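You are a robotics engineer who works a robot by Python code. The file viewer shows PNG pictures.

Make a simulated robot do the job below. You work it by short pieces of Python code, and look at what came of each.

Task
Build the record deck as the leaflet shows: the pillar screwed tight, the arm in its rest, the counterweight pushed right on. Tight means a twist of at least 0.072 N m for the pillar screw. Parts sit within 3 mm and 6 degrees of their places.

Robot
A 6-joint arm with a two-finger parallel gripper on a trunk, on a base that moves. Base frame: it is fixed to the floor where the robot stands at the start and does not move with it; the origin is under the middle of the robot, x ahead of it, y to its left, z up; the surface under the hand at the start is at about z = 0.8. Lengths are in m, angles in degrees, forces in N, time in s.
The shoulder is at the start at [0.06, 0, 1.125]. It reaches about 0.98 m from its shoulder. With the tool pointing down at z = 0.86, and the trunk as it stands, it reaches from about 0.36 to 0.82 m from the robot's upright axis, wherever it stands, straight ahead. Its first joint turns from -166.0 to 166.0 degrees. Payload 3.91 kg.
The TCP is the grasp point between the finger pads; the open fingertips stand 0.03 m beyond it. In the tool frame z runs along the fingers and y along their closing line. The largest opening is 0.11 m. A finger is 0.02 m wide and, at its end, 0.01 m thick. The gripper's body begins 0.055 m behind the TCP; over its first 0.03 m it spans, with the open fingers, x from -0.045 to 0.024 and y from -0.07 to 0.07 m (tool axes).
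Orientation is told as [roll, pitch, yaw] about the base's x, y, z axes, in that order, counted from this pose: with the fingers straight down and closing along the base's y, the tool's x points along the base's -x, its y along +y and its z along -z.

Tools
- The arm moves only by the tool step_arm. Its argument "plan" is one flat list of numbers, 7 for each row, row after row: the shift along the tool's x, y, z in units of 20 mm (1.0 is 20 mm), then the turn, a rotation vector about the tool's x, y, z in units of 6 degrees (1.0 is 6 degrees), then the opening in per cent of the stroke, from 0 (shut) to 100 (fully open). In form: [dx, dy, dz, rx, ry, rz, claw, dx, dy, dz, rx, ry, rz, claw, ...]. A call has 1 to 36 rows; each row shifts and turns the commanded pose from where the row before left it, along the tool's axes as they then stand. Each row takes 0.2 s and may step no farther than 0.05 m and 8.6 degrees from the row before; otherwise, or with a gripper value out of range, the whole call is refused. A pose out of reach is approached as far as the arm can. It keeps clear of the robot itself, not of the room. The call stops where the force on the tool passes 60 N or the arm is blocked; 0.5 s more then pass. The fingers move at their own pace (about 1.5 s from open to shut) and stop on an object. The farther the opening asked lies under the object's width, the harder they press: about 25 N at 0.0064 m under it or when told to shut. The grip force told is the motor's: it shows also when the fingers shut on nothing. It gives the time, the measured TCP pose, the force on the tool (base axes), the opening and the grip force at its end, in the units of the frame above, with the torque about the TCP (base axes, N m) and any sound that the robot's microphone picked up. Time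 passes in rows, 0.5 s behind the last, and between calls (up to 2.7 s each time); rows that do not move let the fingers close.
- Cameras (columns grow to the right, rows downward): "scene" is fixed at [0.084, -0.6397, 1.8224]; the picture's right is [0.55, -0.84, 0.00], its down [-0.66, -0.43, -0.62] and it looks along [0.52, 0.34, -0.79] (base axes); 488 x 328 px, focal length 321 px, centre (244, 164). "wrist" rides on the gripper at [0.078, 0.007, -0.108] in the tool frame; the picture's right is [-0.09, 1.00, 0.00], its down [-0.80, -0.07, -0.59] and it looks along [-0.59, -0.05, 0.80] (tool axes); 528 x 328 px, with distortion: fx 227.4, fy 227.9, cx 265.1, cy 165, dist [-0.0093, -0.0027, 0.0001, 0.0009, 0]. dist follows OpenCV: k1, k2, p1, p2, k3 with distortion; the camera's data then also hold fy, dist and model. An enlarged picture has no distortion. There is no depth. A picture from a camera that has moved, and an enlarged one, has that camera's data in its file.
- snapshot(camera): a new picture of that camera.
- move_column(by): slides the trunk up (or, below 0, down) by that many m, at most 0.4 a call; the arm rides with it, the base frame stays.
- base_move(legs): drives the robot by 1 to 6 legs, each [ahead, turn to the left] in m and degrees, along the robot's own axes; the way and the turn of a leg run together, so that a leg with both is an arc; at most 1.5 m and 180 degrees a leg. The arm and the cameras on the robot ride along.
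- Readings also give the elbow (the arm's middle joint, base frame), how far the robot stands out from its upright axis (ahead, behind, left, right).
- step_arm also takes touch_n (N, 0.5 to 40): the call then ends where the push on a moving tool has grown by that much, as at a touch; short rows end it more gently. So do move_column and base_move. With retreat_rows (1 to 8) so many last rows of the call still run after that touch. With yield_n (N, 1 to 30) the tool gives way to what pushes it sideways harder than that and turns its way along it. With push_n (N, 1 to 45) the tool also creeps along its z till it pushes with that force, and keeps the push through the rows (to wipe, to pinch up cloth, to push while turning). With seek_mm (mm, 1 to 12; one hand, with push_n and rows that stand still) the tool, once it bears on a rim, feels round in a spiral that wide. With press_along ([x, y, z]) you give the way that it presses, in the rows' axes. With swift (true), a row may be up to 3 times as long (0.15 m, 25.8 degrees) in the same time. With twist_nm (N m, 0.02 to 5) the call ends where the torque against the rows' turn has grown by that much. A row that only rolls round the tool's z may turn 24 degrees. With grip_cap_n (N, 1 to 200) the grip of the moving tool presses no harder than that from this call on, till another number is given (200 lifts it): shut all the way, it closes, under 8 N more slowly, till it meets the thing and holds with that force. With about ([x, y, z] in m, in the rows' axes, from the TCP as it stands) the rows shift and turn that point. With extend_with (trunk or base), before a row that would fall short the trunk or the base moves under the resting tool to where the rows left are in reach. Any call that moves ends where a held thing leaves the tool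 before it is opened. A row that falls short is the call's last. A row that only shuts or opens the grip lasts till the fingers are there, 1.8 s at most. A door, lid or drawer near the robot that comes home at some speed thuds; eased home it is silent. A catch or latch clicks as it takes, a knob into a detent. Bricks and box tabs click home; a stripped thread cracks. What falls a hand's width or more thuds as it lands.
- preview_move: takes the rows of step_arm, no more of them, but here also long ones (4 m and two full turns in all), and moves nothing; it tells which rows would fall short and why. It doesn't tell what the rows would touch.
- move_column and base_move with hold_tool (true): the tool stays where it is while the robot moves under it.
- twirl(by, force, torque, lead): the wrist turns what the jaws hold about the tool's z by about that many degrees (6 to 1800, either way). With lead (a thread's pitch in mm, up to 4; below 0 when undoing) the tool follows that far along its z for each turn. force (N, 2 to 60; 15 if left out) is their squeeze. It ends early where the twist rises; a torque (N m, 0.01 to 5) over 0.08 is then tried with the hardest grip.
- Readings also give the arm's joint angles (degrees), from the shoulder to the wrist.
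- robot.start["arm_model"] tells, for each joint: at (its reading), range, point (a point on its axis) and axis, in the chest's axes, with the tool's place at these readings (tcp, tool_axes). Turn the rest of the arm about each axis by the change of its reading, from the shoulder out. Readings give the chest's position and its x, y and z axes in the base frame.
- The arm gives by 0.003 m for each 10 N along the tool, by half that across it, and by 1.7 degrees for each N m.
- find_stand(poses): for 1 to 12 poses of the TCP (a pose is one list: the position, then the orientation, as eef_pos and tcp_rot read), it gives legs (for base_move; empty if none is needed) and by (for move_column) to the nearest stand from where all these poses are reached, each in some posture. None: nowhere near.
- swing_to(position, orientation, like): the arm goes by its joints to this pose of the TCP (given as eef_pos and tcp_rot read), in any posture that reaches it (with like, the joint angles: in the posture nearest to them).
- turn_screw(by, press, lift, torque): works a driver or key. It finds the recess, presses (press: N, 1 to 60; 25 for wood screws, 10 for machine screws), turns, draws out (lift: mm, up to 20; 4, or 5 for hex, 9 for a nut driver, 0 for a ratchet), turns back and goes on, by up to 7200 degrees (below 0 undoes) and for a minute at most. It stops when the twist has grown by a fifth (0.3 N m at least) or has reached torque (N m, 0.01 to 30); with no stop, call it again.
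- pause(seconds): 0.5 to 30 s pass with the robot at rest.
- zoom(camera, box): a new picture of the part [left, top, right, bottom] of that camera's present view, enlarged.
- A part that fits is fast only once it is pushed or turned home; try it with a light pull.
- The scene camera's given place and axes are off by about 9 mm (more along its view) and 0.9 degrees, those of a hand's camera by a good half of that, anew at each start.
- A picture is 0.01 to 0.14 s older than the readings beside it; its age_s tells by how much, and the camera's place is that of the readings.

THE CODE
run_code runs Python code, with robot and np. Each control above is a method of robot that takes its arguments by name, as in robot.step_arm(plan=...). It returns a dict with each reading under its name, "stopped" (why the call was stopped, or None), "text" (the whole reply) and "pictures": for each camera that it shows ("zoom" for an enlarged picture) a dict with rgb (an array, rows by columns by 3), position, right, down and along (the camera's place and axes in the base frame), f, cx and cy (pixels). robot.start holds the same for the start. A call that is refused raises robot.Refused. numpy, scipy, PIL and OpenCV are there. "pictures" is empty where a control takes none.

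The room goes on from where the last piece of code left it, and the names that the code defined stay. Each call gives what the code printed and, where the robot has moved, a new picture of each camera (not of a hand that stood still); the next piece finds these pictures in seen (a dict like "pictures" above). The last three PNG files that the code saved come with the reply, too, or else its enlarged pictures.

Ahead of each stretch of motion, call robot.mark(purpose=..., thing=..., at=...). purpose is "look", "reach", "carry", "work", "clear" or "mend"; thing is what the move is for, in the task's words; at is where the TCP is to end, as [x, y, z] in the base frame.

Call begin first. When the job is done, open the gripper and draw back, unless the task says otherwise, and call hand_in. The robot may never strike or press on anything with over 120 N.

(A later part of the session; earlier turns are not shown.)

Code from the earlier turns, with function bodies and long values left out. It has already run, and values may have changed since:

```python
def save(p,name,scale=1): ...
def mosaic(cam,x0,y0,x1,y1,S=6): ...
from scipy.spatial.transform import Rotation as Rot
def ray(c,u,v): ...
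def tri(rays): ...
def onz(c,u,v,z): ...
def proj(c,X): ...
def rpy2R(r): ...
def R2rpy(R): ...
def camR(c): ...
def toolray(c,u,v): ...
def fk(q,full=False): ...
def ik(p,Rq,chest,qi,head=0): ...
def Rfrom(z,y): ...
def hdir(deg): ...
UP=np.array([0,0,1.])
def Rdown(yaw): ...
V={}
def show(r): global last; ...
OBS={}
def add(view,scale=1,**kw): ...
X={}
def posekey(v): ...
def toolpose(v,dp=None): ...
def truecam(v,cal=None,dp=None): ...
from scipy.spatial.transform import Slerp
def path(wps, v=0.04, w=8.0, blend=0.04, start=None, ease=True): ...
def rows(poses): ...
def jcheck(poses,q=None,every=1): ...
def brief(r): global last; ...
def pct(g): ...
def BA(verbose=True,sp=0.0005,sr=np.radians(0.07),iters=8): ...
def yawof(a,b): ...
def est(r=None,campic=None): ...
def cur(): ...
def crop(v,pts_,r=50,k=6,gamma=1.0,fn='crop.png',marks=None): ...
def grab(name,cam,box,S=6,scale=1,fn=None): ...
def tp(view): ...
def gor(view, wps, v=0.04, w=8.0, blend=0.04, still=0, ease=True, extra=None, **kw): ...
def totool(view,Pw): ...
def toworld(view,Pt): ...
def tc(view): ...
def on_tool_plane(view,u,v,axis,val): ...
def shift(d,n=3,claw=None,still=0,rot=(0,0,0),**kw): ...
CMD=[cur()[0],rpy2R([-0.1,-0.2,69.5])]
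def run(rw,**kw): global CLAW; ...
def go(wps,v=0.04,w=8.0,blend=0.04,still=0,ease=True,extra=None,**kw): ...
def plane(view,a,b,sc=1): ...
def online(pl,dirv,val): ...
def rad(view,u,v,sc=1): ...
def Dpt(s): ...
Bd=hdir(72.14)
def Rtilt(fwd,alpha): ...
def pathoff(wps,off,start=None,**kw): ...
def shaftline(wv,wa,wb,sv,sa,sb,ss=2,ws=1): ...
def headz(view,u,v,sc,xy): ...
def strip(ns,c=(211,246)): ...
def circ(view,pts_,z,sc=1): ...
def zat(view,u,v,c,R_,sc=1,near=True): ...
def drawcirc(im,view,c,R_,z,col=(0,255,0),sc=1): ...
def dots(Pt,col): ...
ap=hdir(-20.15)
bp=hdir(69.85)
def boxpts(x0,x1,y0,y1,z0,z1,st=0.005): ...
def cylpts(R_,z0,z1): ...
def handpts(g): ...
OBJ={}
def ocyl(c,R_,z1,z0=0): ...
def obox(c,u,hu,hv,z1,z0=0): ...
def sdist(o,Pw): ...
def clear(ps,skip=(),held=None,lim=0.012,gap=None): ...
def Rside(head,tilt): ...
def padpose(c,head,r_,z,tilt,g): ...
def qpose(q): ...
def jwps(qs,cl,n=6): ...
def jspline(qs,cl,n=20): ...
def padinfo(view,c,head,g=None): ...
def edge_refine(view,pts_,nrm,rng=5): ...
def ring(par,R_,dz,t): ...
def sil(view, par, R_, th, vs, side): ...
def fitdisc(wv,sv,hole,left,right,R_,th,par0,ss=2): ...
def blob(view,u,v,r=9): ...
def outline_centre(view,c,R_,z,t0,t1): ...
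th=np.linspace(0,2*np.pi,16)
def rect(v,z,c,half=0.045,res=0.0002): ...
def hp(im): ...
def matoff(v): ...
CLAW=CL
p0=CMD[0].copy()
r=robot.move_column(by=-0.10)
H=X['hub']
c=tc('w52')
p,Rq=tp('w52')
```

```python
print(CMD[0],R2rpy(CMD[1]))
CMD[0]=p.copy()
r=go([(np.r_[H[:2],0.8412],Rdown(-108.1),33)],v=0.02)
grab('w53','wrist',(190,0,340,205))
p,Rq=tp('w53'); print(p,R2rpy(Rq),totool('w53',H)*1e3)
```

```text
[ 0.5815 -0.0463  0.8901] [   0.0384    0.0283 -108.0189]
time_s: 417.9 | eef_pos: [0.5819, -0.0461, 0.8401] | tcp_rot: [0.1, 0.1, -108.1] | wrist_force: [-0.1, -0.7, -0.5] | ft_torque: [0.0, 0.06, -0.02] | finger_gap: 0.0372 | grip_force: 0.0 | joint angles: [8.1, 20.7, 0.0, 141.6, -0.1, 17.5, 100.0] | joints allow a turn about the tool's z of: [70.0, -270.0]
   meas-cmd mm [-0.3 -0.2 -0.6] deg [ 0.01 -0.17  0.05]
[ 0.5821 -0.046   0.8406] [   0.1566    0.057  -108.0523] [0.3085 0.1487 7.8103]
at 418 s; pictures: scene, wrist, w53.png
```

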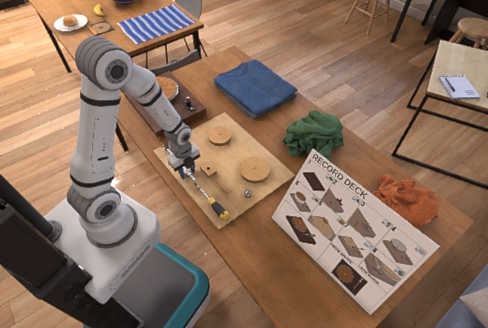

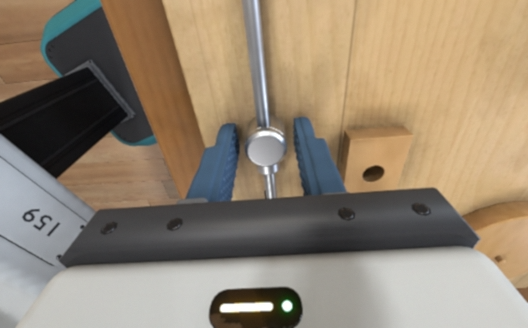

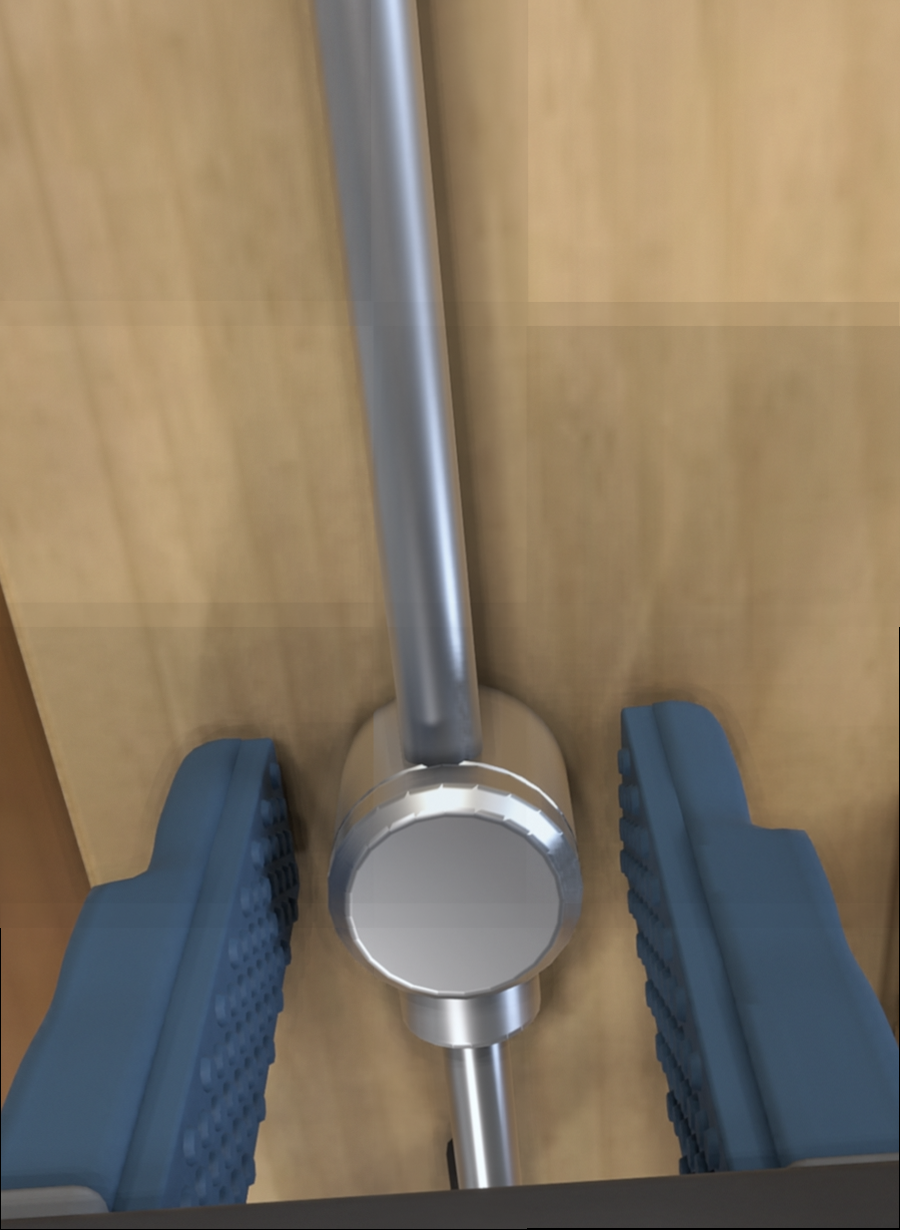

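```python
r=run([[0]*6+[0]])
grab('w54','wrist',(190,0,340,205))
PP=X['Ppin']; RM=(X['rest1']+X['rest2'])/2
yawT=np.degrees(np.arctan2(*(PP-RM)[1::-1])); print(yawT,np.degrees(np.arctan2(*(PP-X['restb'])[1::-1])),np.linalg.norm((PP-RM)[:2]))
xs=np.linspace(-0.049,0.145,30)
held=np.vstack([np.c_[xs,0*xs,0*xs+0.020],np.c_[0.013*np.cos(th),0.013*np.sin(th),0*th+0.034],[[x,y,0.034] for x in (0.14,0.16,0.185) for y in (-0.02,0,0.03)]])
wps=[(CMD[0]+[0,0,0.125],None,None),(np.r_[PP[:2],0.975],Rdown(yawT),None)]
ps=path(wps,v=0.04,w=7.5,blend=0.05,start=tuple(CMD)); print(len(ps)); Q=jcheck(ps)
clear(ps,skip=('hub','tube','shell'),held=held,gap=0.026,lim=0.04)
for a_,b_,c_ in ps[::2]: print(np.round(a_,3),np.round(a_+b_@[0.185,0,0.03],3))
```

```text
time_s: 418.7 | eef_pos: [0.5821, -0.0462, 0.8399] | tcp_rot: [0.1, 0.1, -108.1] | wrist_force: [-0.7, -0.8, -0.3] | mean force: [0.06, 0.25, 0.05] | ft_torque: [0.06, -0.02, -0.01] | finger_gap: 0.0253 | grip_force: 24.9 | joint angles: [8.1, 20.8, 0.0, 141.6, -0.2, 17.5, 100.1] | joints allow a turn about the tool's z of: [70.0, -270.0]
   meas-cmd mm [-0.1 -0.2 -0.8] deg [-0.   -0.08  0.04]
-20.413966625655217 -20.338436643027148 0.10492338776126696
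18
q min [-16.    4.7  78.1  -0.   17.6  36.3   0. ] max [  8.   38.9 141.6   0.   63.  100.    0. ] maxstep [3.1 5.9 6.4 0.  7.5 6.2 0. ] end [-16.   38.9  78.1  -0.   63.   36.3   0. ]
clearances: {('f+', 'table'): (9.7, 0), ('f+', 'board'): (3.4, 0), ('f+', 'stand'): (30.5, 0), ('f+', 'shaft'): (33.6, 0), ('f-', 'table'): (9.6, 0), ('f-', 'board'): (3.3, 0), ('f-', 'shaft'): (33.4, 0), ('held', 'table'): (5.6, 0), ('held', 'board'): (-0.7, 0), ('held', 'shaft'): (-2.4, 0)}
[ 0.582 -0.046  0.841] [0.64  0.13  0.811]
[ 0.582 -0.046  0.88 ] [0.64 0.13 0.85]
[ 0.588 -0.042  0.95 ] [0.64  0.136 0.92 ]
[ 0.626 -0.012  0.967] [0.64  0.172 0.937]
[0.673 0.025 0.969] [0.64  0.207 0.939]
[0.721 0.061 0.97 ] [0.642 0.229 0.94 ]
[0.768 0.098 0.972] [0.649 0.24  0.942]
[0.816 0.135 0.973] [0.665 0.242 0.943]
[0.855 0.166 0.975] [0.685 0.238 0.945]
at 419 s; pictures: scene, wrist, w54.png
```

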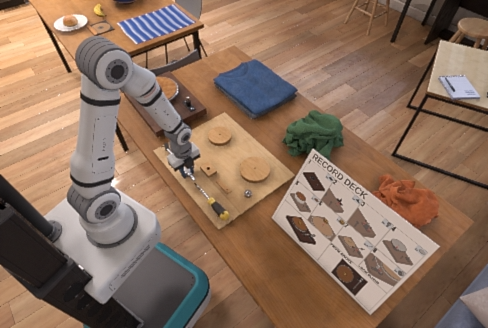

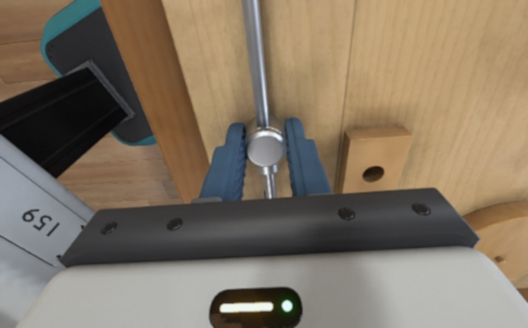

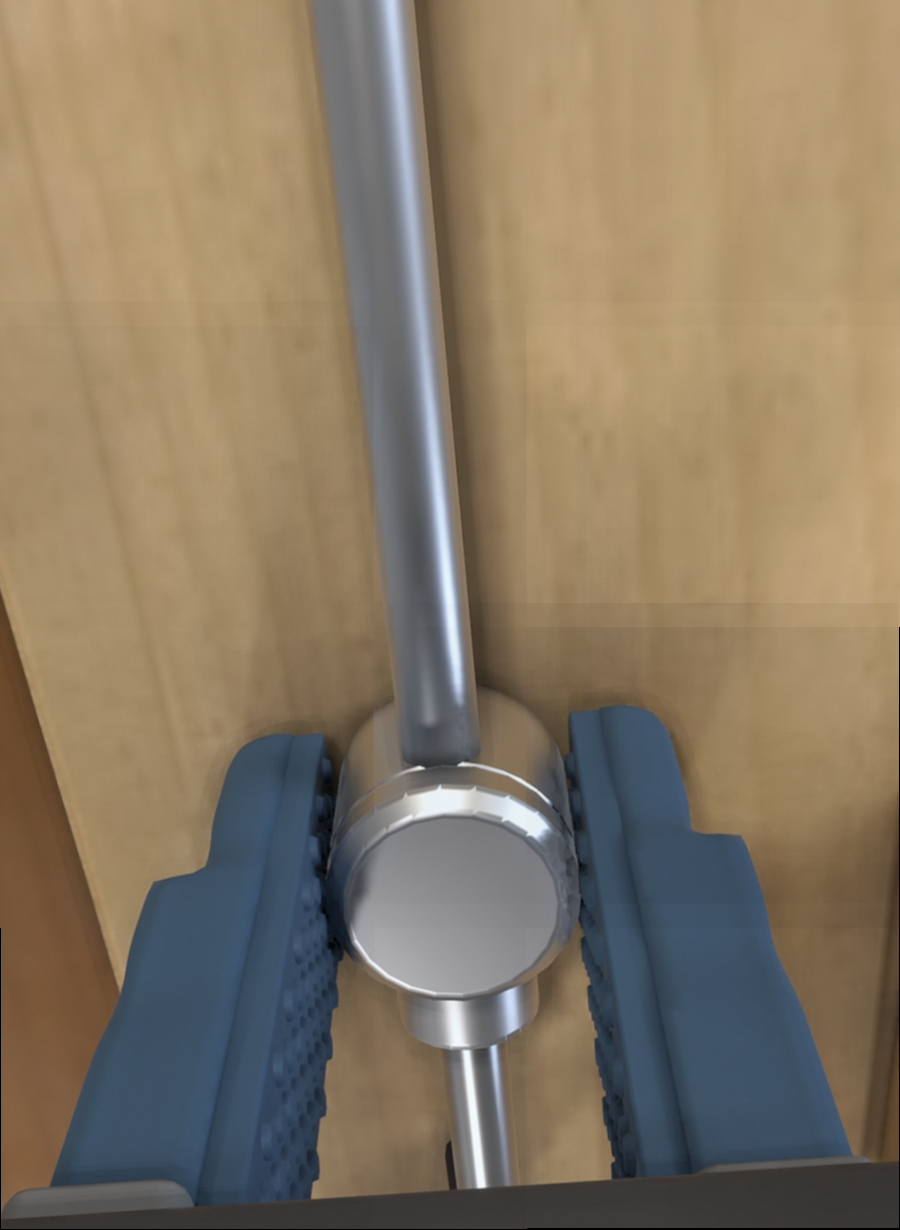

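```python
zt=totool('w54',H)[2]; print(zt)
print('hub',on_tool_plane('w54',453,906,2,zt)*1e3)
for (u,v) in ((313,10),(415,10),(393,680),(474,680),(444,1060),(507,1056),(456,1180),(516,1180)): print(on_tool_plane('w54',u,v,2,zt+0.008)*1e3)
robot.mark(purpose="carry",thing="tonearm onto the pillar and into its rest",at=[float(PP[0]),float(PP[1]),0.911])
r=go([(CMD[0]+[0,0,0.125],None,None),(np.r_[PP[:2],0.968]-[0.02,0.015,0],Rdown(yawT-4),None),(np.r_[PP[:2],0.952],Rdown(yawT),None)],v=0.038,w=7.5,blend=0.05)
grab('w55','wrist',(190,0,340,205))
grab('s55','scene',(140,50,215,135),scale=2)
```

```text
0.007387385855353083
hub [0.2327 0.0482 7.3874]
[74.2792 -3.5019 15.3874]
[73.5832  3.9801 15.3874]
[21.4824 -3.8253 15.3874]
[20.7641  3.9698 15.3874]
[-26.3093  -3.4597  15.3874]
[-26.3767   3.9478  15.3874]
[-45.9341  -3.8243  15.3874]
[-46.6192   3.7021  15.3874]
time_s: 422.8 | eef_pos: [0.8639, 0.1724, 0.9519] | tcp_rot: [-0.3, 0.0, -20.5] | wrist_force: [-0.5, 0.8, -0.6] | ft_torque: [0.01, -0.07, -0.04] | finger_gap: 0.0253 | grip_force: 25.4 | joint angles: [-16.0, 40.3, 0.0, 79.2, -0.2, 60.6, 36.5] | joints allow a turn about the tool's z of: [130.0, -200.0]
   meas-cmd mm [0.4 0.7 0.2] deg [-0.24  0.08 -0.04]
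at 423 s; pictures: scene, wrist, w55.png, s55.png
```

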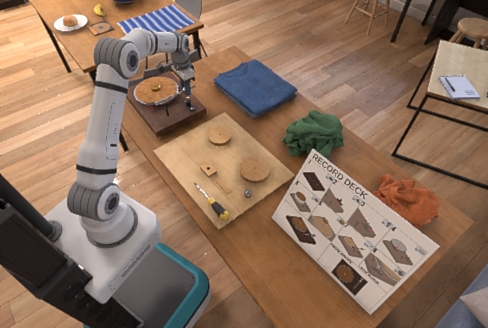

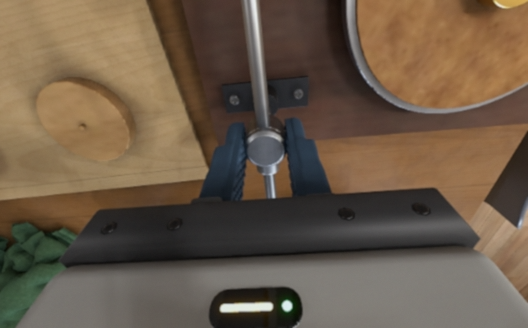

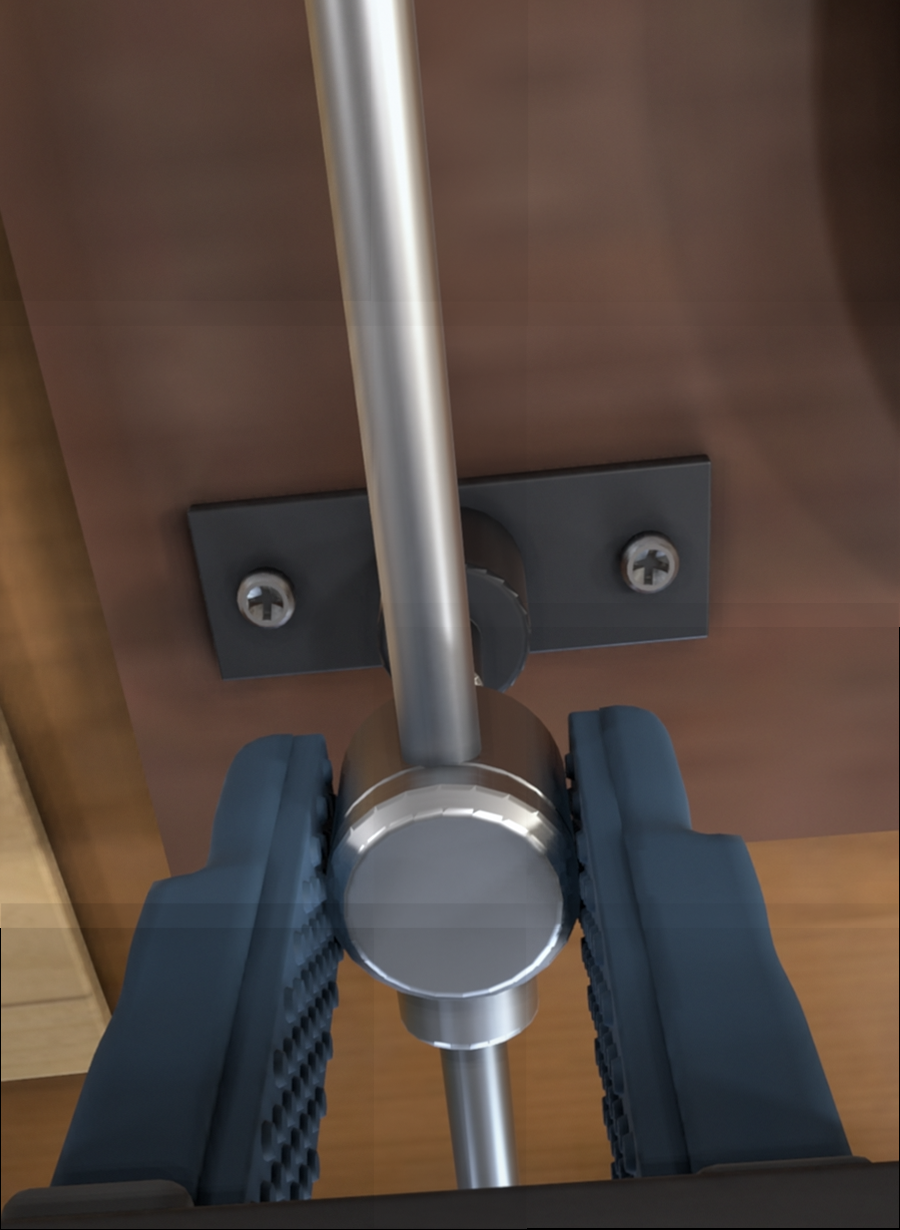

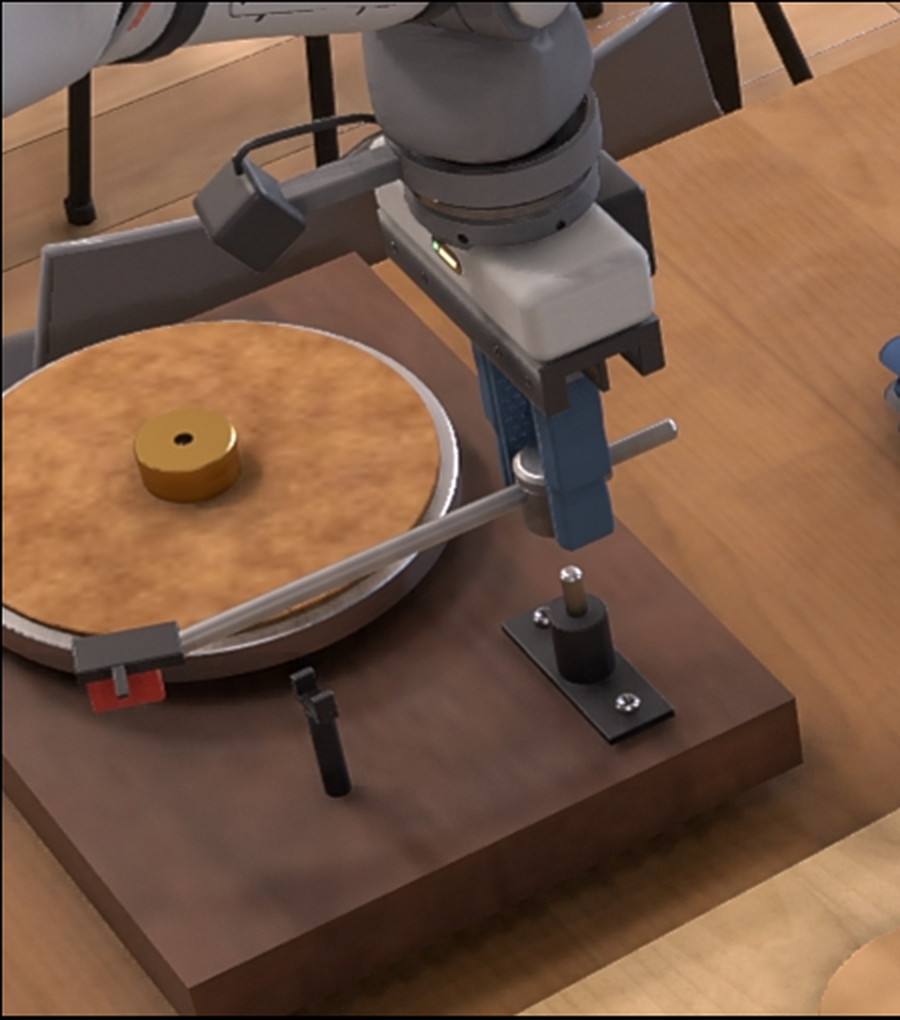

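```python
c=tc('w55'); p,Rq=tp('w55'); print(p,R2rpy(Rq))
for k in ('P1','P2','P3','P4','PL','PR','Ppin','sh1','sh2','st0','st1','st2'): print(k,X[k],np.round(proj(c,X[k]),1),np.round(proj(tc('s55'),X[k])*2,1))
crop('w55',[(230,540),(250,640),(680,500),(680,600)],r=55,k=4,gamma=0.7)
im=V['s55']['rgb']; crop('s55',[(285,300),(160,350)],r=50,k=8,gamma=0.8,fn='crop2.png',marks=[proj(tc('s55'),X[k])-0.5 for k in ('Ppin','rest1','rest2')])
```

```text
[0.8636 0.1726 0.9522] [ -0.2497  -0.0086 -20.4508]
P1 [0.8642 0.2141 0.8485] [707.2 458.6] [501.2 623.5]
P2 [0.8367 0.1393 0.8485] [185.1 509.6] [610.1 740.1]
P3 [0.8624 0.1299 0.8486] [220.1 676.9] [674.1 709.7]
P4 [0.89   0.2047 0.8486] [705.6 633.3] [564.1 594.6]
PL [0.8737 0.2002 0.8486] [642.9 555.3] [545.9 622.9]
PR [0.8529 0.1438 0.8487] [263.8 590.5] [628.2 710. ]
Ppin [0.8632 0.1719 0.8937] [448.7 693.5] [570.6 572.2]
sh1 [ 0.6193 -0.1722  0.8132] [-2330.8    21.6] [ 958.6 1583.5]
sh2 [ 0.6055 -0.2151  0.8132] [-2570.8    71.4] [1044.3 1675.7]
st0 [ 0.6422 -0.1011  0.8216] [-1994.8   -67. ] [ 820.9 1422.1]
st1 [ 0.6144 -0.1233  0.8216] [-2358.4  -213.6] [ 823.9 1510.2]
st2 [ 0.6518 -0.1355  0.8217] [-2005.5   131.5] [ 923.6 1448.6]
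at 423 s; pictures: crop.png, crop2.png
```

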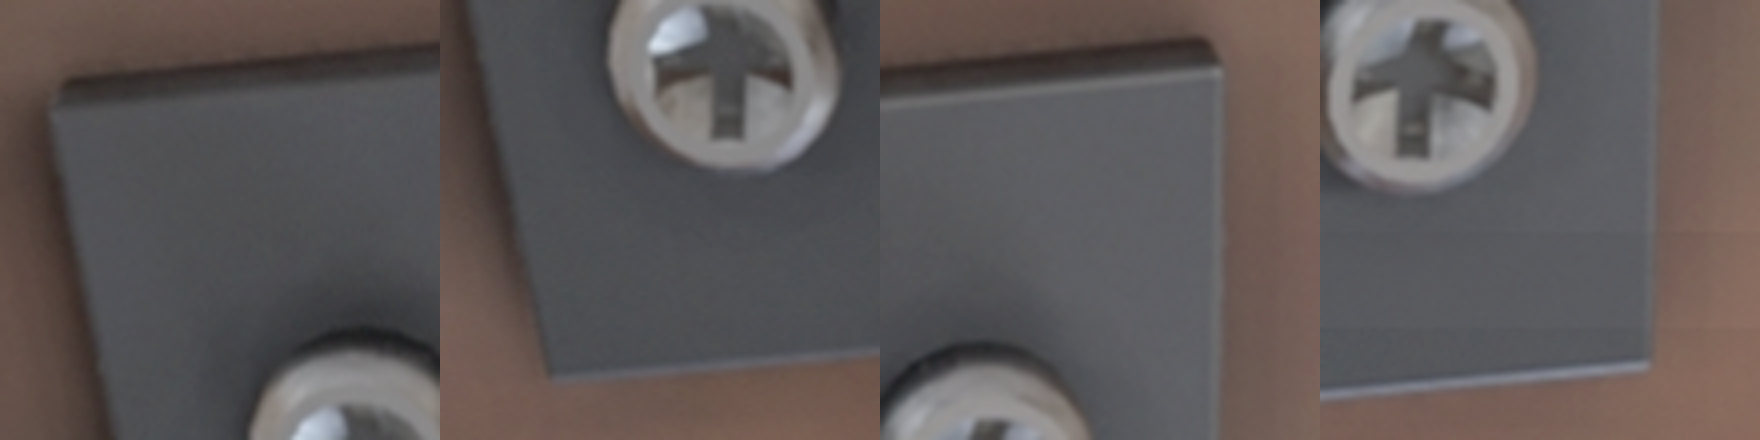

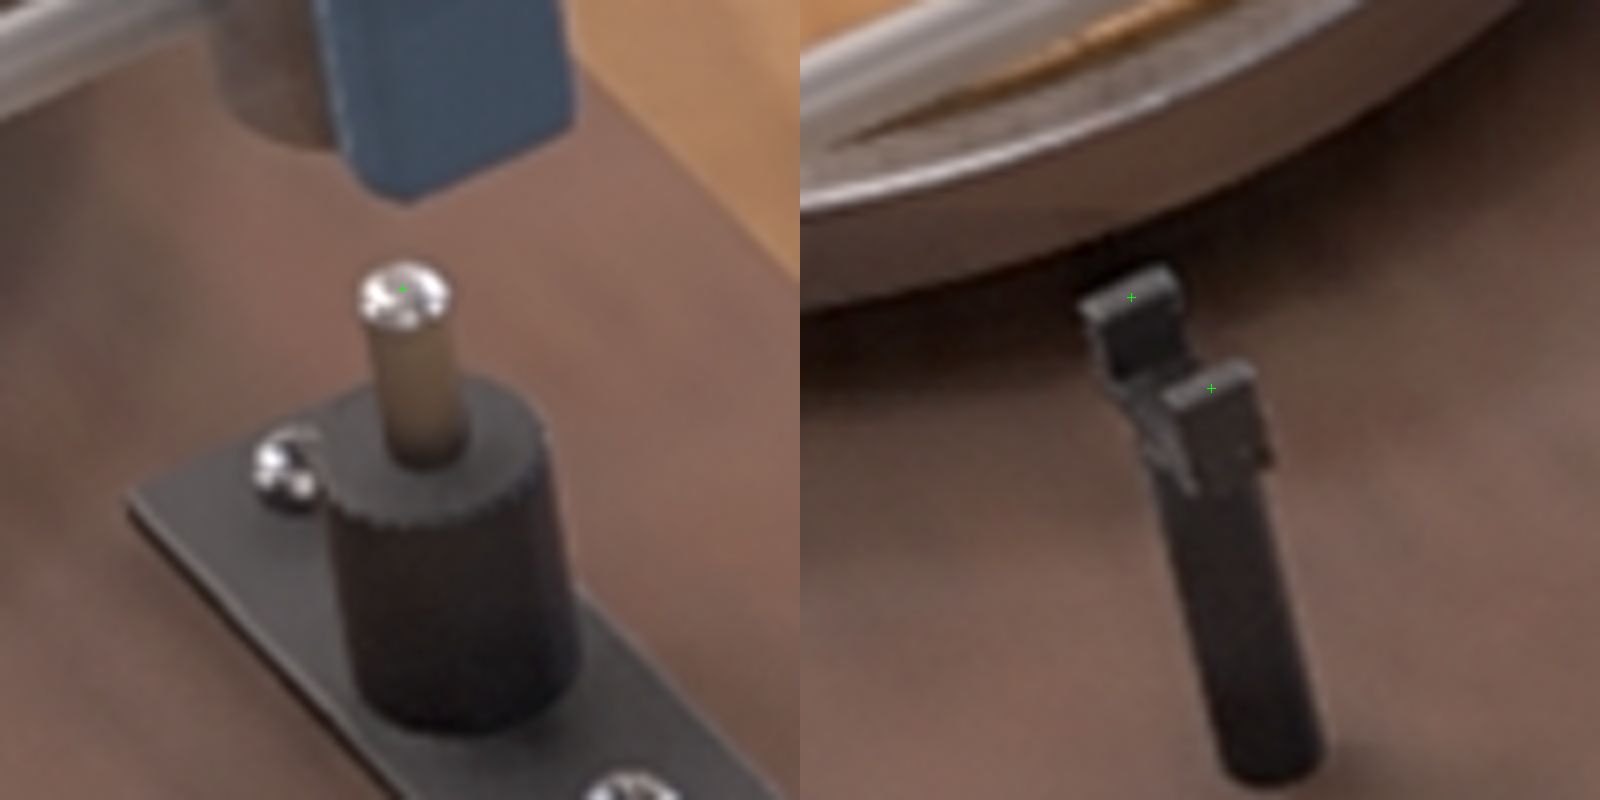

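```python
add('w55',P2=(188,512),P3=(222.5,679.5),P1=(710,462),P4=(707.5,636.8))
add('s55',2,Ppin=(571,572.5))
BA(['Ppin','P1','P2','P3','P4','rest1','rest2'])
p,Rq=tp('w55'); print(p,R2rpy(Rq)); PP=X['Ppin']; RM=(X['rest1']+X['rest2'])/2
hubT=np.array([0.0003,0.0001,0.0334])
print('hub bottom - pin',(toworld('w55',hubT)-PP)*1e3)
for (u,v) in ((308,10),(414,10),(392,680),(474,680)): print(on_tool_plane('w55',u,v,2,zt+0.008)*1e3)
pts_=[toworld('w55',[x,0.0001,zt+0.008]) for x in (-0.049,0.02,0.06,0.105,0.14)]
print('tube at rest - rest', (pts_[3]-RM)@np.array([ap,bp,UP]).T*1e3)
crop('s55',[(310,225),(130,300)],r=50,k=8,gamma=0.8,fn='crop2.png',marks=[proj(tc('s55'),P)-0.5 for P in pts_])
```

```text
chi2 236 n 283
scene [-5.9313 10.4989 -2.6046] [-0.1135  0.2461 -0.1062]
wrist [-2.4122  0.6126  0.0822] [-0.1115 -0.3806  0.0926] sd [0.21 0.15 0.28] [0.05 0.04 0.04] f [0.0095 0.0298 0.0009]
  big w0 pc1 [-0.8  3.8]
  big w2 sb1 [-3.2  5.8]
  big w31 fRm [-0.2 -5.9]
  big w31 fLm [0.6 6.1]
  big w7b fLp [-4.  -0.3]
Ppin [0.8633 0.1719 0.8937] [0.2 0.2 0.4]
P1 [0.8643 0.2141 0.8485] [0.3 0.3 0.5]
P2 [0.8367 0.1394 0.8485] [0.2 0.2 0.5]
P3 [0.8625 0.1299 0.8486] [0.2 0.2 0.5]
P4 [0.8901 0.2047 0.8485] [0.3 0.3 0.5]
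rest1 [0.7624 0.2016 0.8945] [0.3 0.3 0.4]
rest2 [0.7674 0.2154 0.8945] [0.3 0.3 0.4]
[0.8632 0.1725 0.9521] [ -0.2626   0.0046 -20.4412]
hub bottom - pin [-0.3583  0.6189 25.0321]
[74.3176 -3.872  15.3874]
[73.594   3.9036 15.3874]
[21.4939 -3.9274 15.3874]
[20.7664  3.9642 15.3874]
tube at rest - rest [-0.3043  0.5793 42.2718]
at 423 s; pictures: crop2.png
```

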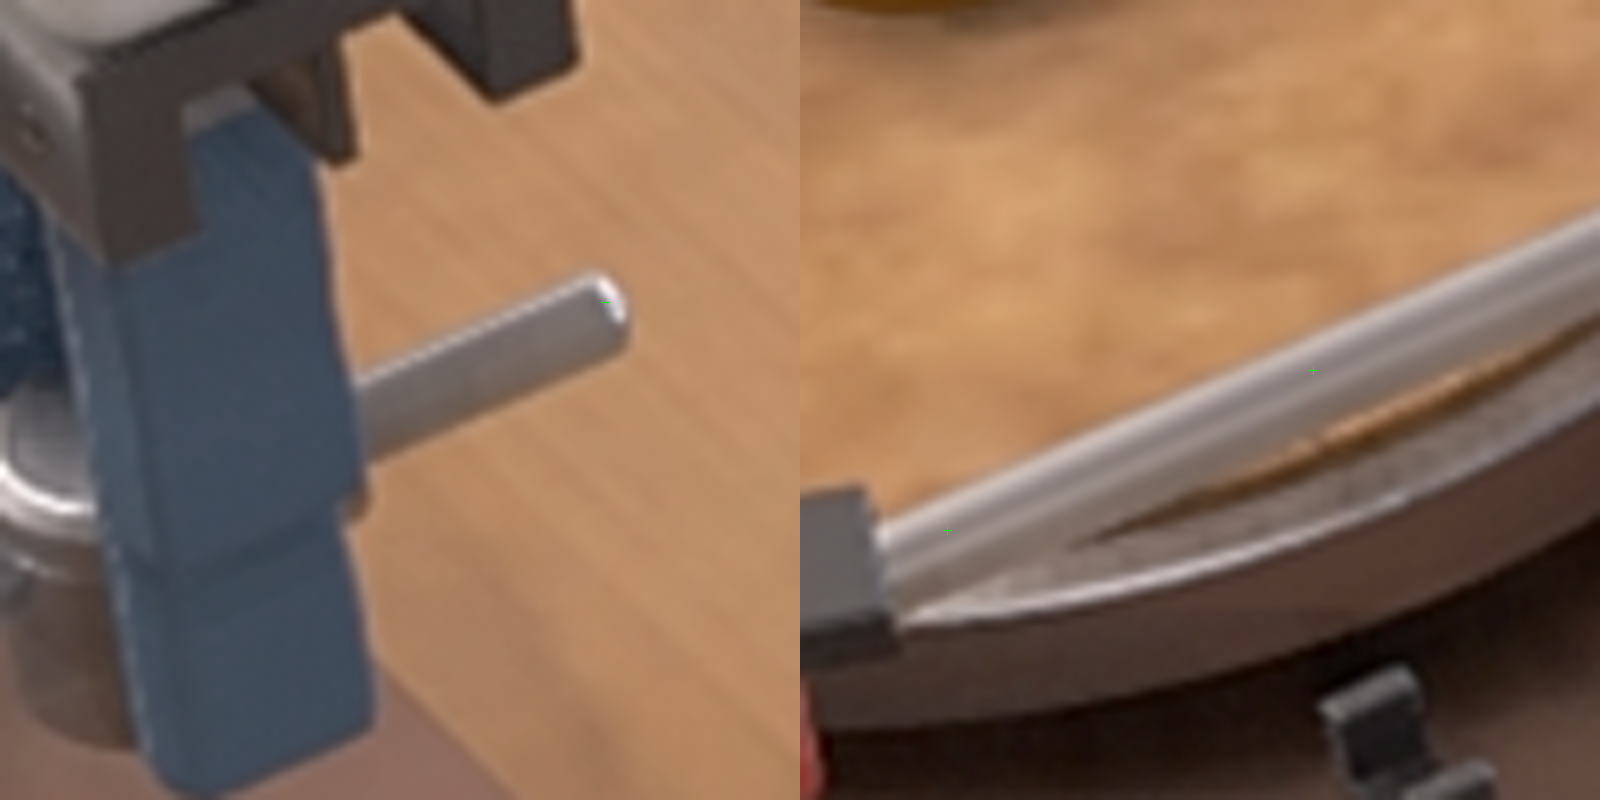

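```python
print(CMD[0],R2rpy(CMD[1]))
CMD[0]=p.copy(); CMD[1]=Rot.from_matrix([Rq,CMD[1]]).mean().as_matrix()
Rt=Rdown(-20.35); t=PP-Rt@hubT
ps=path([(t+[0,0,0.004],Rt,None)],v=0.007,start=tuple(CMD),ease=False)
ps+=path([(t+[0,0,-0.026],Rt,None)],v=0.003,start=(ps[-1][0],ps[-1][1]),ease=False)[1:]
r=run(rows(ps),touch_n=6)
grab('w56','wrist',(190,0,340,205))
grab('s56','scene',(140,60,215,135),scale=2)
p,Rq=tp('w56'); print(toworld('w56',hubT)-PP)
```

```text
[0.8634 0.1722 0.9521] [ -0.0499  -0.0017 -20.4213]
time_s: 426.3 | eef_pos: [0.8644, 0.1728, 0.9065] | tcp_rot: [-0.2, 0.0, -20.5] | wrist_force: [0.2, -0.4, 1.3] | ft_torque: [0.0, -0.08, 0.0] | finger_gap: 0.0253 | grip_force: 24.8 | joint angles: [-15.9, 43.4, 0.0, 81.0, -0.2, 55.7, 36.5] | joints allow a turn about the tool's z of: [130.0, -200.0] | stopped in row 14: the force on the tool changed by as much as was asked; the commanded pose now lies on the row's line, as far along as the tool got
   meas-cmd mm [0.9 0.7 6.1] deg [-0.19  0.06 -0.14]
[ 0.0009  0.0006 -0.0199]
at 426 s; pictures: scene, wrist, w56.png, s56.png
```

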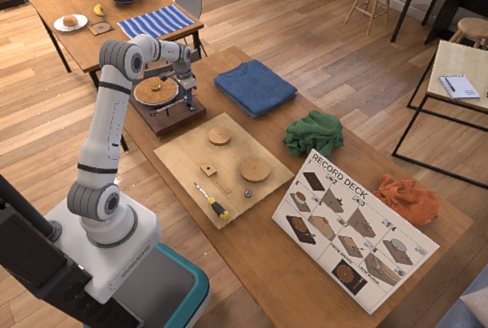

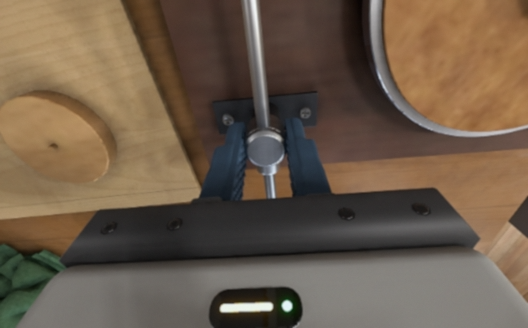

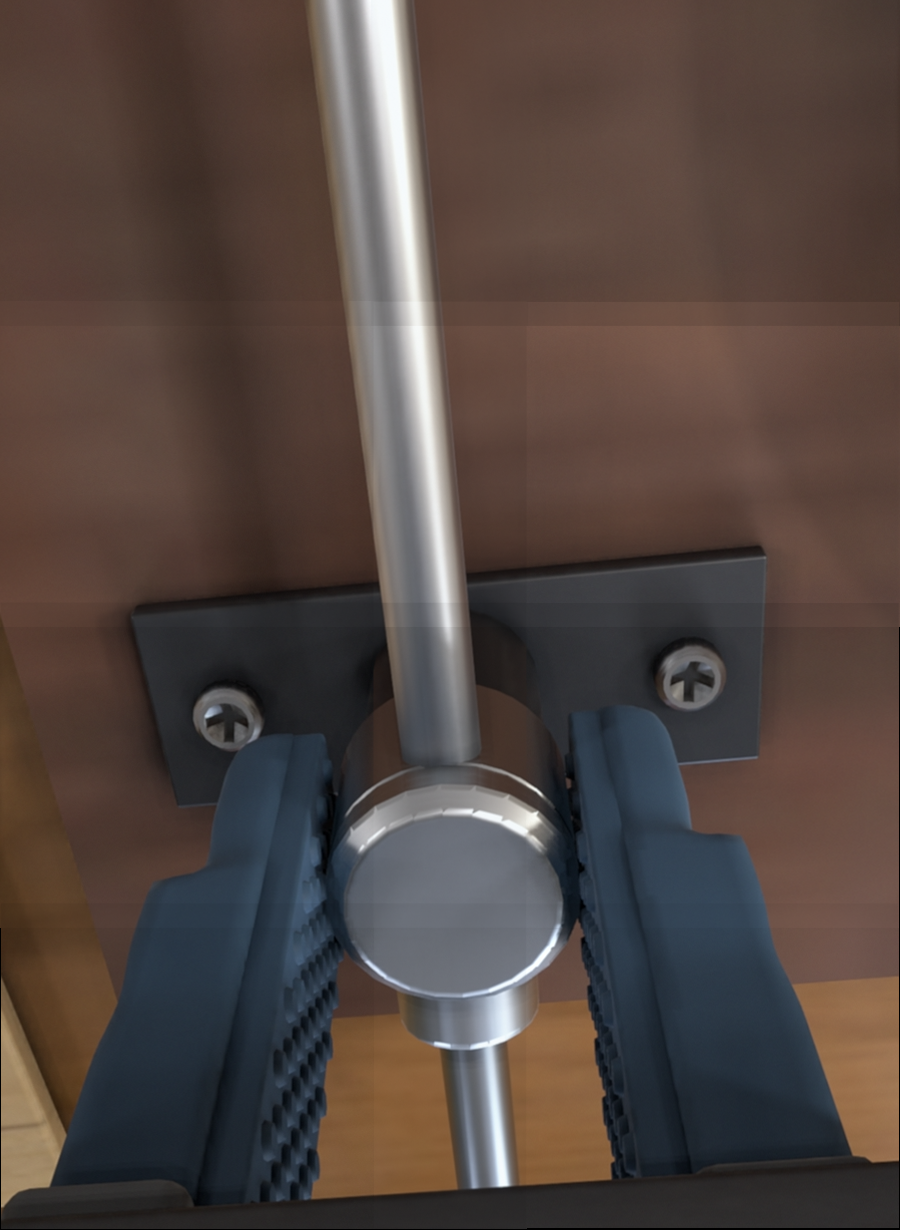

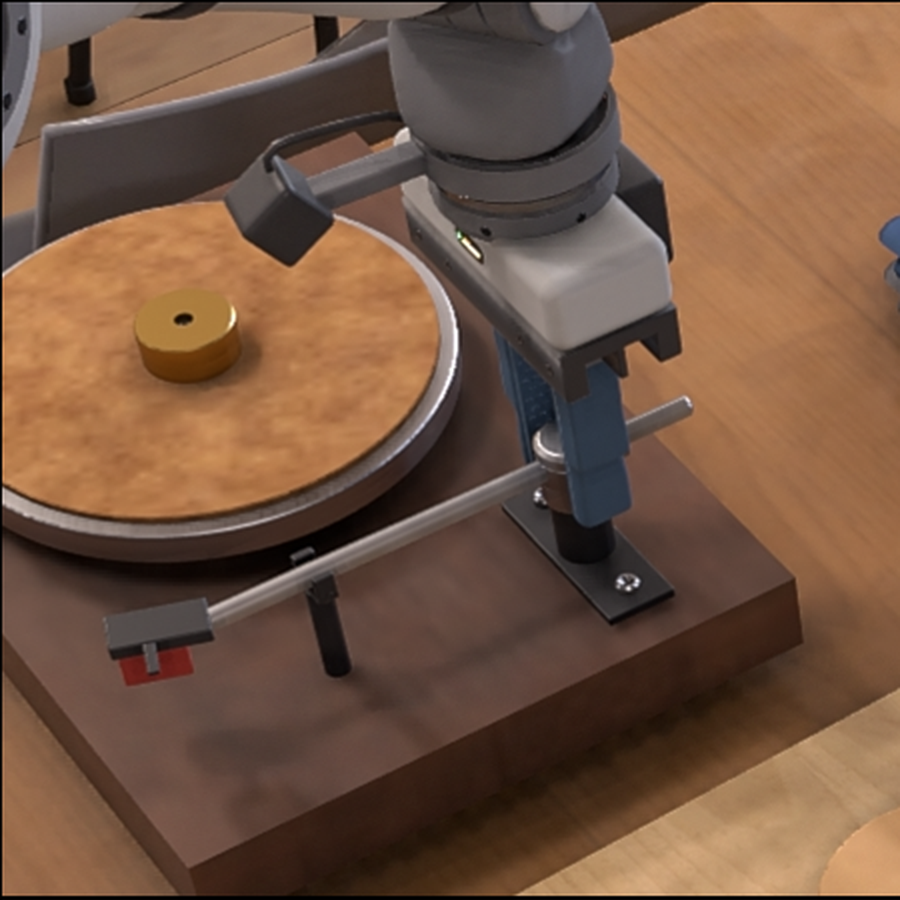

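```python
for z in (0.872,0.873,0.874,0.876,0.878): print(z,proj(tc('s55'),np.r_[PP[:2],z]))
crop('s55',[(290,310)],r=30,k=14,gamma=0.7,fn='crop.png',marks=[proj(tc('s55'),np.r_[PP[:2]+0.011*hdir(a)[:2],0.8737])-0.5 for a in range(0,360,30)])
crop('s56',[(160,295),(290,255)],r=35,k=12,gamma=0.7,fn='crop2.png')
```

```text
0.872 [289.236 309.03 ]
0.873 [289.0567 307.9847]
0.874 [288.8772 306.9383]
0.876 [288.5176 304.8421]
0.878 [288.1573 302.7411]
at 426 s; pictures: crop.png, crop2.png
```

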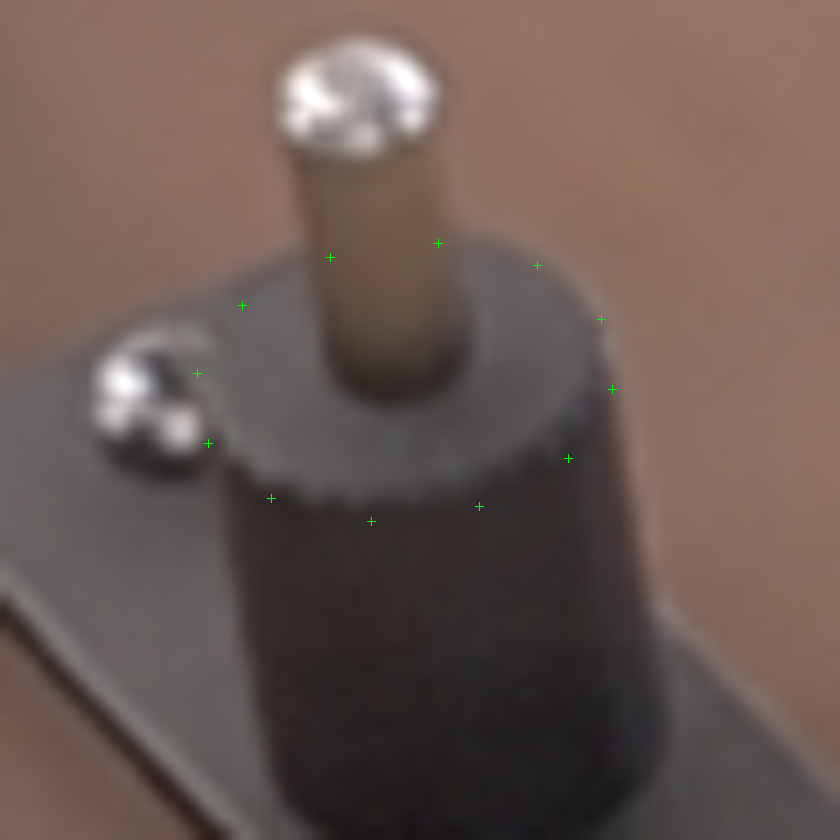

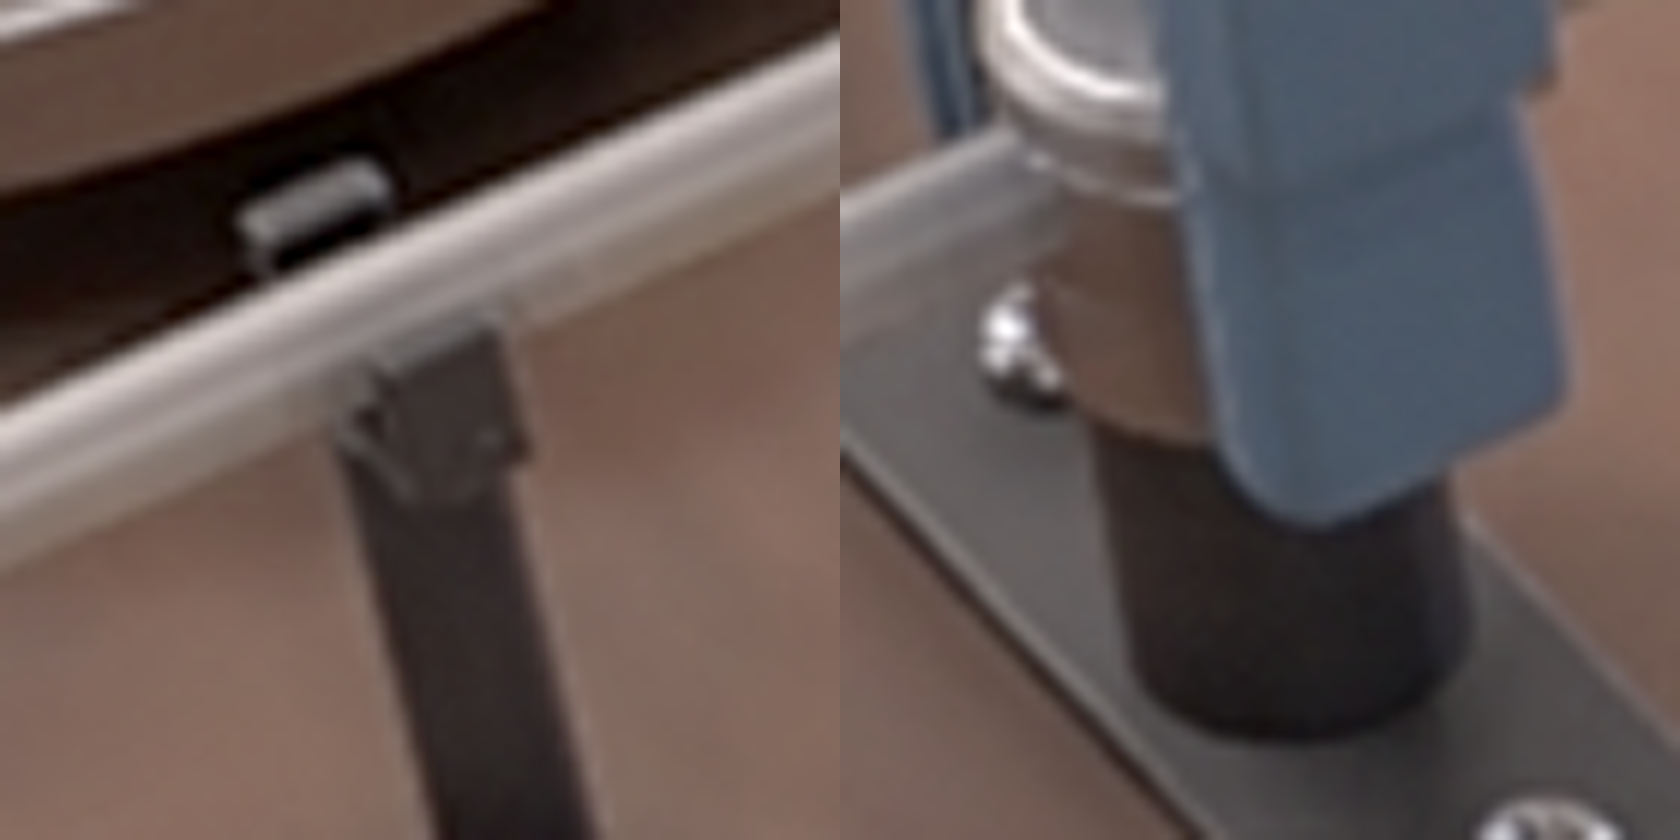

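```python
crop('lf',[(600,520),(725,530)],r=45,k=8,fn='crop.png')
OBJ['hub']=('c',PP[:2].copy(),0.013,0.8745,0.9005)
OBJ['tube']=('b',(PP-ap*0.05)[:2],ap[:2].copy(),0.099,0.004,0.888,0.896)
OBJ['shell']=('b',(PP-ap*0.168)[:2],ap[:2].copy(),0.022,0.025,0.874,0.900)
print(OBJ['handle'],OBJ['cw'],OBJ['plinth'])
CW=X['cw']; al=30; Rcw=Rtilt(Bd,al)
ax=np.array([np.cos(np.radians(al)),0,-np.sin(np.radians(al))])
topT=np.array([-0.01,0,0.0262])+ax*0.0130
Pk=CW-Rcw@topT; print(Pk,topT,'lowest corner',(Pk+Rcw@[-0.01,0,0.03])[2])
p0=CMD[0].copy()
Ph=Pk-Bd*0.02+UP*0.04
Rm=Slerp([0,1],Rot.from_matrix([CMD[1],Rcw]))([0.9]).as_matrix()[0]
CL=CLAW; CLAW=36
ps=path([(p0+[0,0,0.06],None,36),(Ph+[0.02,0.0,0.06],Rm,40),(Ph,Rcw,40)],v=0.045,w=8,blend=0.05,start=tuple(CMD))
ps2=path([(Pk,Rcw,40)],start=ps[-1][:2]); CLAW=CL
Q=jcheck(ps+ps2); print(len(ps)); print(Q[::2].round(0)); clear(ps+ps2,lim=0.03)
```

```text
('b', array([ 0.519 , -0.2408]), array([ 0.9518, -0.3067]), 0.017, 0.057, 0, 0.841) ('c', array([ 0.572 , -0.2665]), 0.0135, 0, 0.8247) ('b', array([0.8357, 0.3005]), array([ 0.9388, -0.3445]), 0.125, 0.17, 0, 0.8456)
[ 0.5666 -0.2833  0.8334] [0.0013 0.     0.0197] lowest corner 0.8096964403124274
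q min [-16.   27.1  79.5  -0.   55.5  16.3   0. ] max [ 62.3  49.6 109.9  40.4  84.7  36.3   0. ] maxstep [6.4 3.7 6.4 5.2 4.  3.1 0. ] end [ 60.7  49.6 105.7  40.4  78.   18.2   0. ]
19
[[-16.  43.  81.  -0.  56.  36.   0.]
 [-16.  41.  79.   0.  60.  36.   0.]
 [ -9.  34.  89.   8.  59.  34.   0.]
 [  1.  29.  99.  18.  58.  28.   0.]
 [ 13.  27. 106.  26.  60.  22.   0.]
 [ 26.  28. 109.  32.  65.  18.   0.]
 [ 38.  30. 109.  34.  72.  16.   0.]
 [ 50.  35. 106.  35.  80.  18.   0.]
 [ 60.  41. 103.  36.  85.  21.   0.]
 [ 62.  46. 104.  38.  83.  21.   0.]
 [ 62.  47. 104.  39.  81.  20.   0.]
 [ 61.  50. 106.  40.  78.  18.   0.]]
clearances: {('f+', 'hub'): (7.7, 0), ('f+', 'tube'): (16.6, 1), ('f+', 'pillar'): (9.7, 0), ('f-', 'hub'): (6.0, 0), ('f-', 'tube'): (14.9, 0), ('f-', 'pillar'): (7.9, 0), ('wrist', 'leaflet'): (-17.3, 14), ('body', 'leaflet'): (11.6, 15.5), ('f-', 'handle'): (4.4, 22), ('f+', 'cw'): (7.9, 21), ('f-', 'cw'): (8.0, 21), ('f+', 'table'): (8.7, 22), ('f+', 'board'): (2.4, 22), ('f-', 'table'): (8.7, 22), ('f-', 'board'): (2.4, 22), ('body', 'table'): (20.9, 22), ('body', 'handle'): (24.2, 22)}
at 426 s; pictures: crop.png
```

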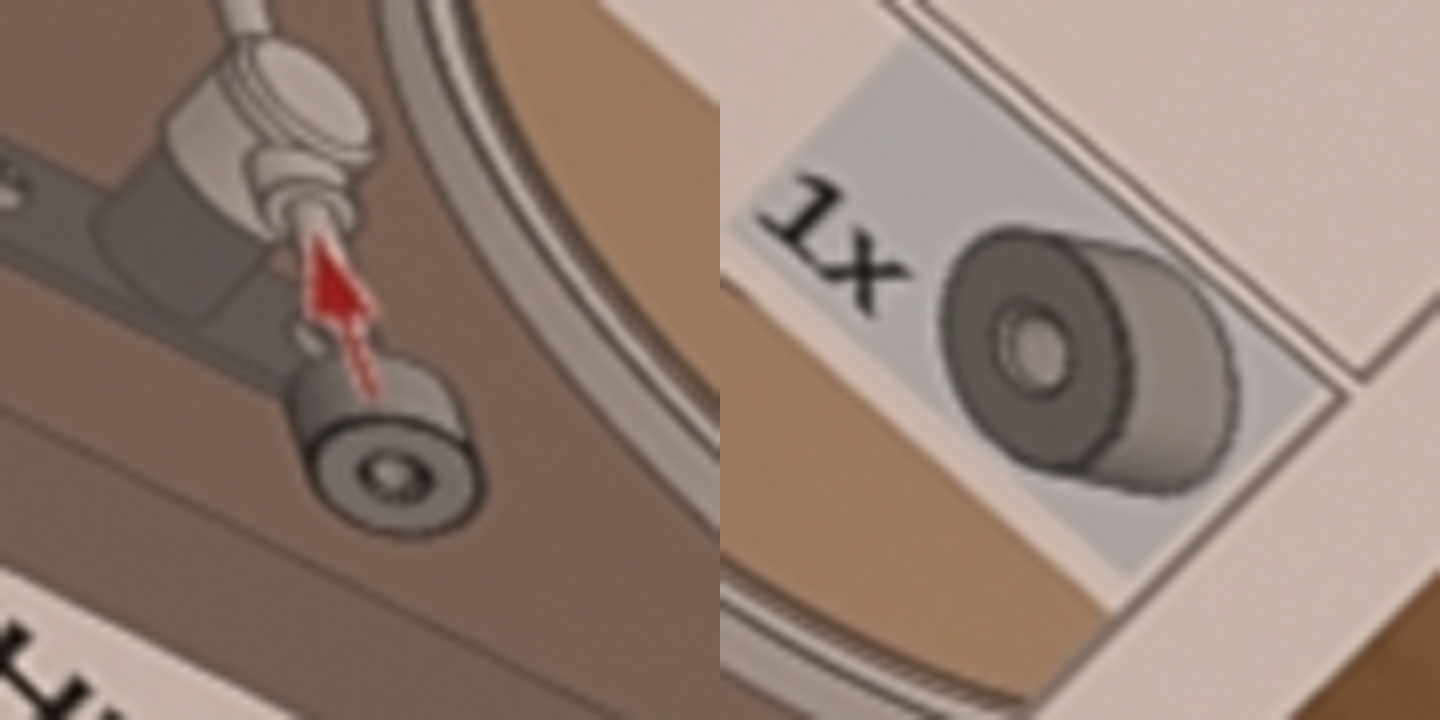

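```python
c=tc('s50')
print('cw',onz(c,837/1.5,518/1.5,0.8247),X['cw'],proj(c,X['cw'])*1.5)
print('handle',onz(c,510/1.5,592/1.5,0.826),onz(c,626/1.5,730/1.5,0.826))
print([(k,v) for k,v in OBS.items() if k[1]=='cw'])
grab('s57','scene',(200,135,450,320),S=4)
```

```text
cw [ 0.6313 -0.2918  0.8247] [ 0.572  -0.2664  0.8246] [704.2308 592.9   ]
handle [ 0.529  -0.2016  0.826 ] [ 0.5034 -0.2765  0.826 ]
[(('s0P', 'cw'), (558.75, 573.75)), (('w0', 'cw'), (261.0, 509.0)), (('w2', 'cw'), (155.0, 359.0)), (('w12', 'cw'), (446.0, 46.0)), (('w13', 'cw'), (487.0, 79.0)), (('w17', 'cw'), (1014.0, 530.0))]
at 426 s; pictures: s57.png
```

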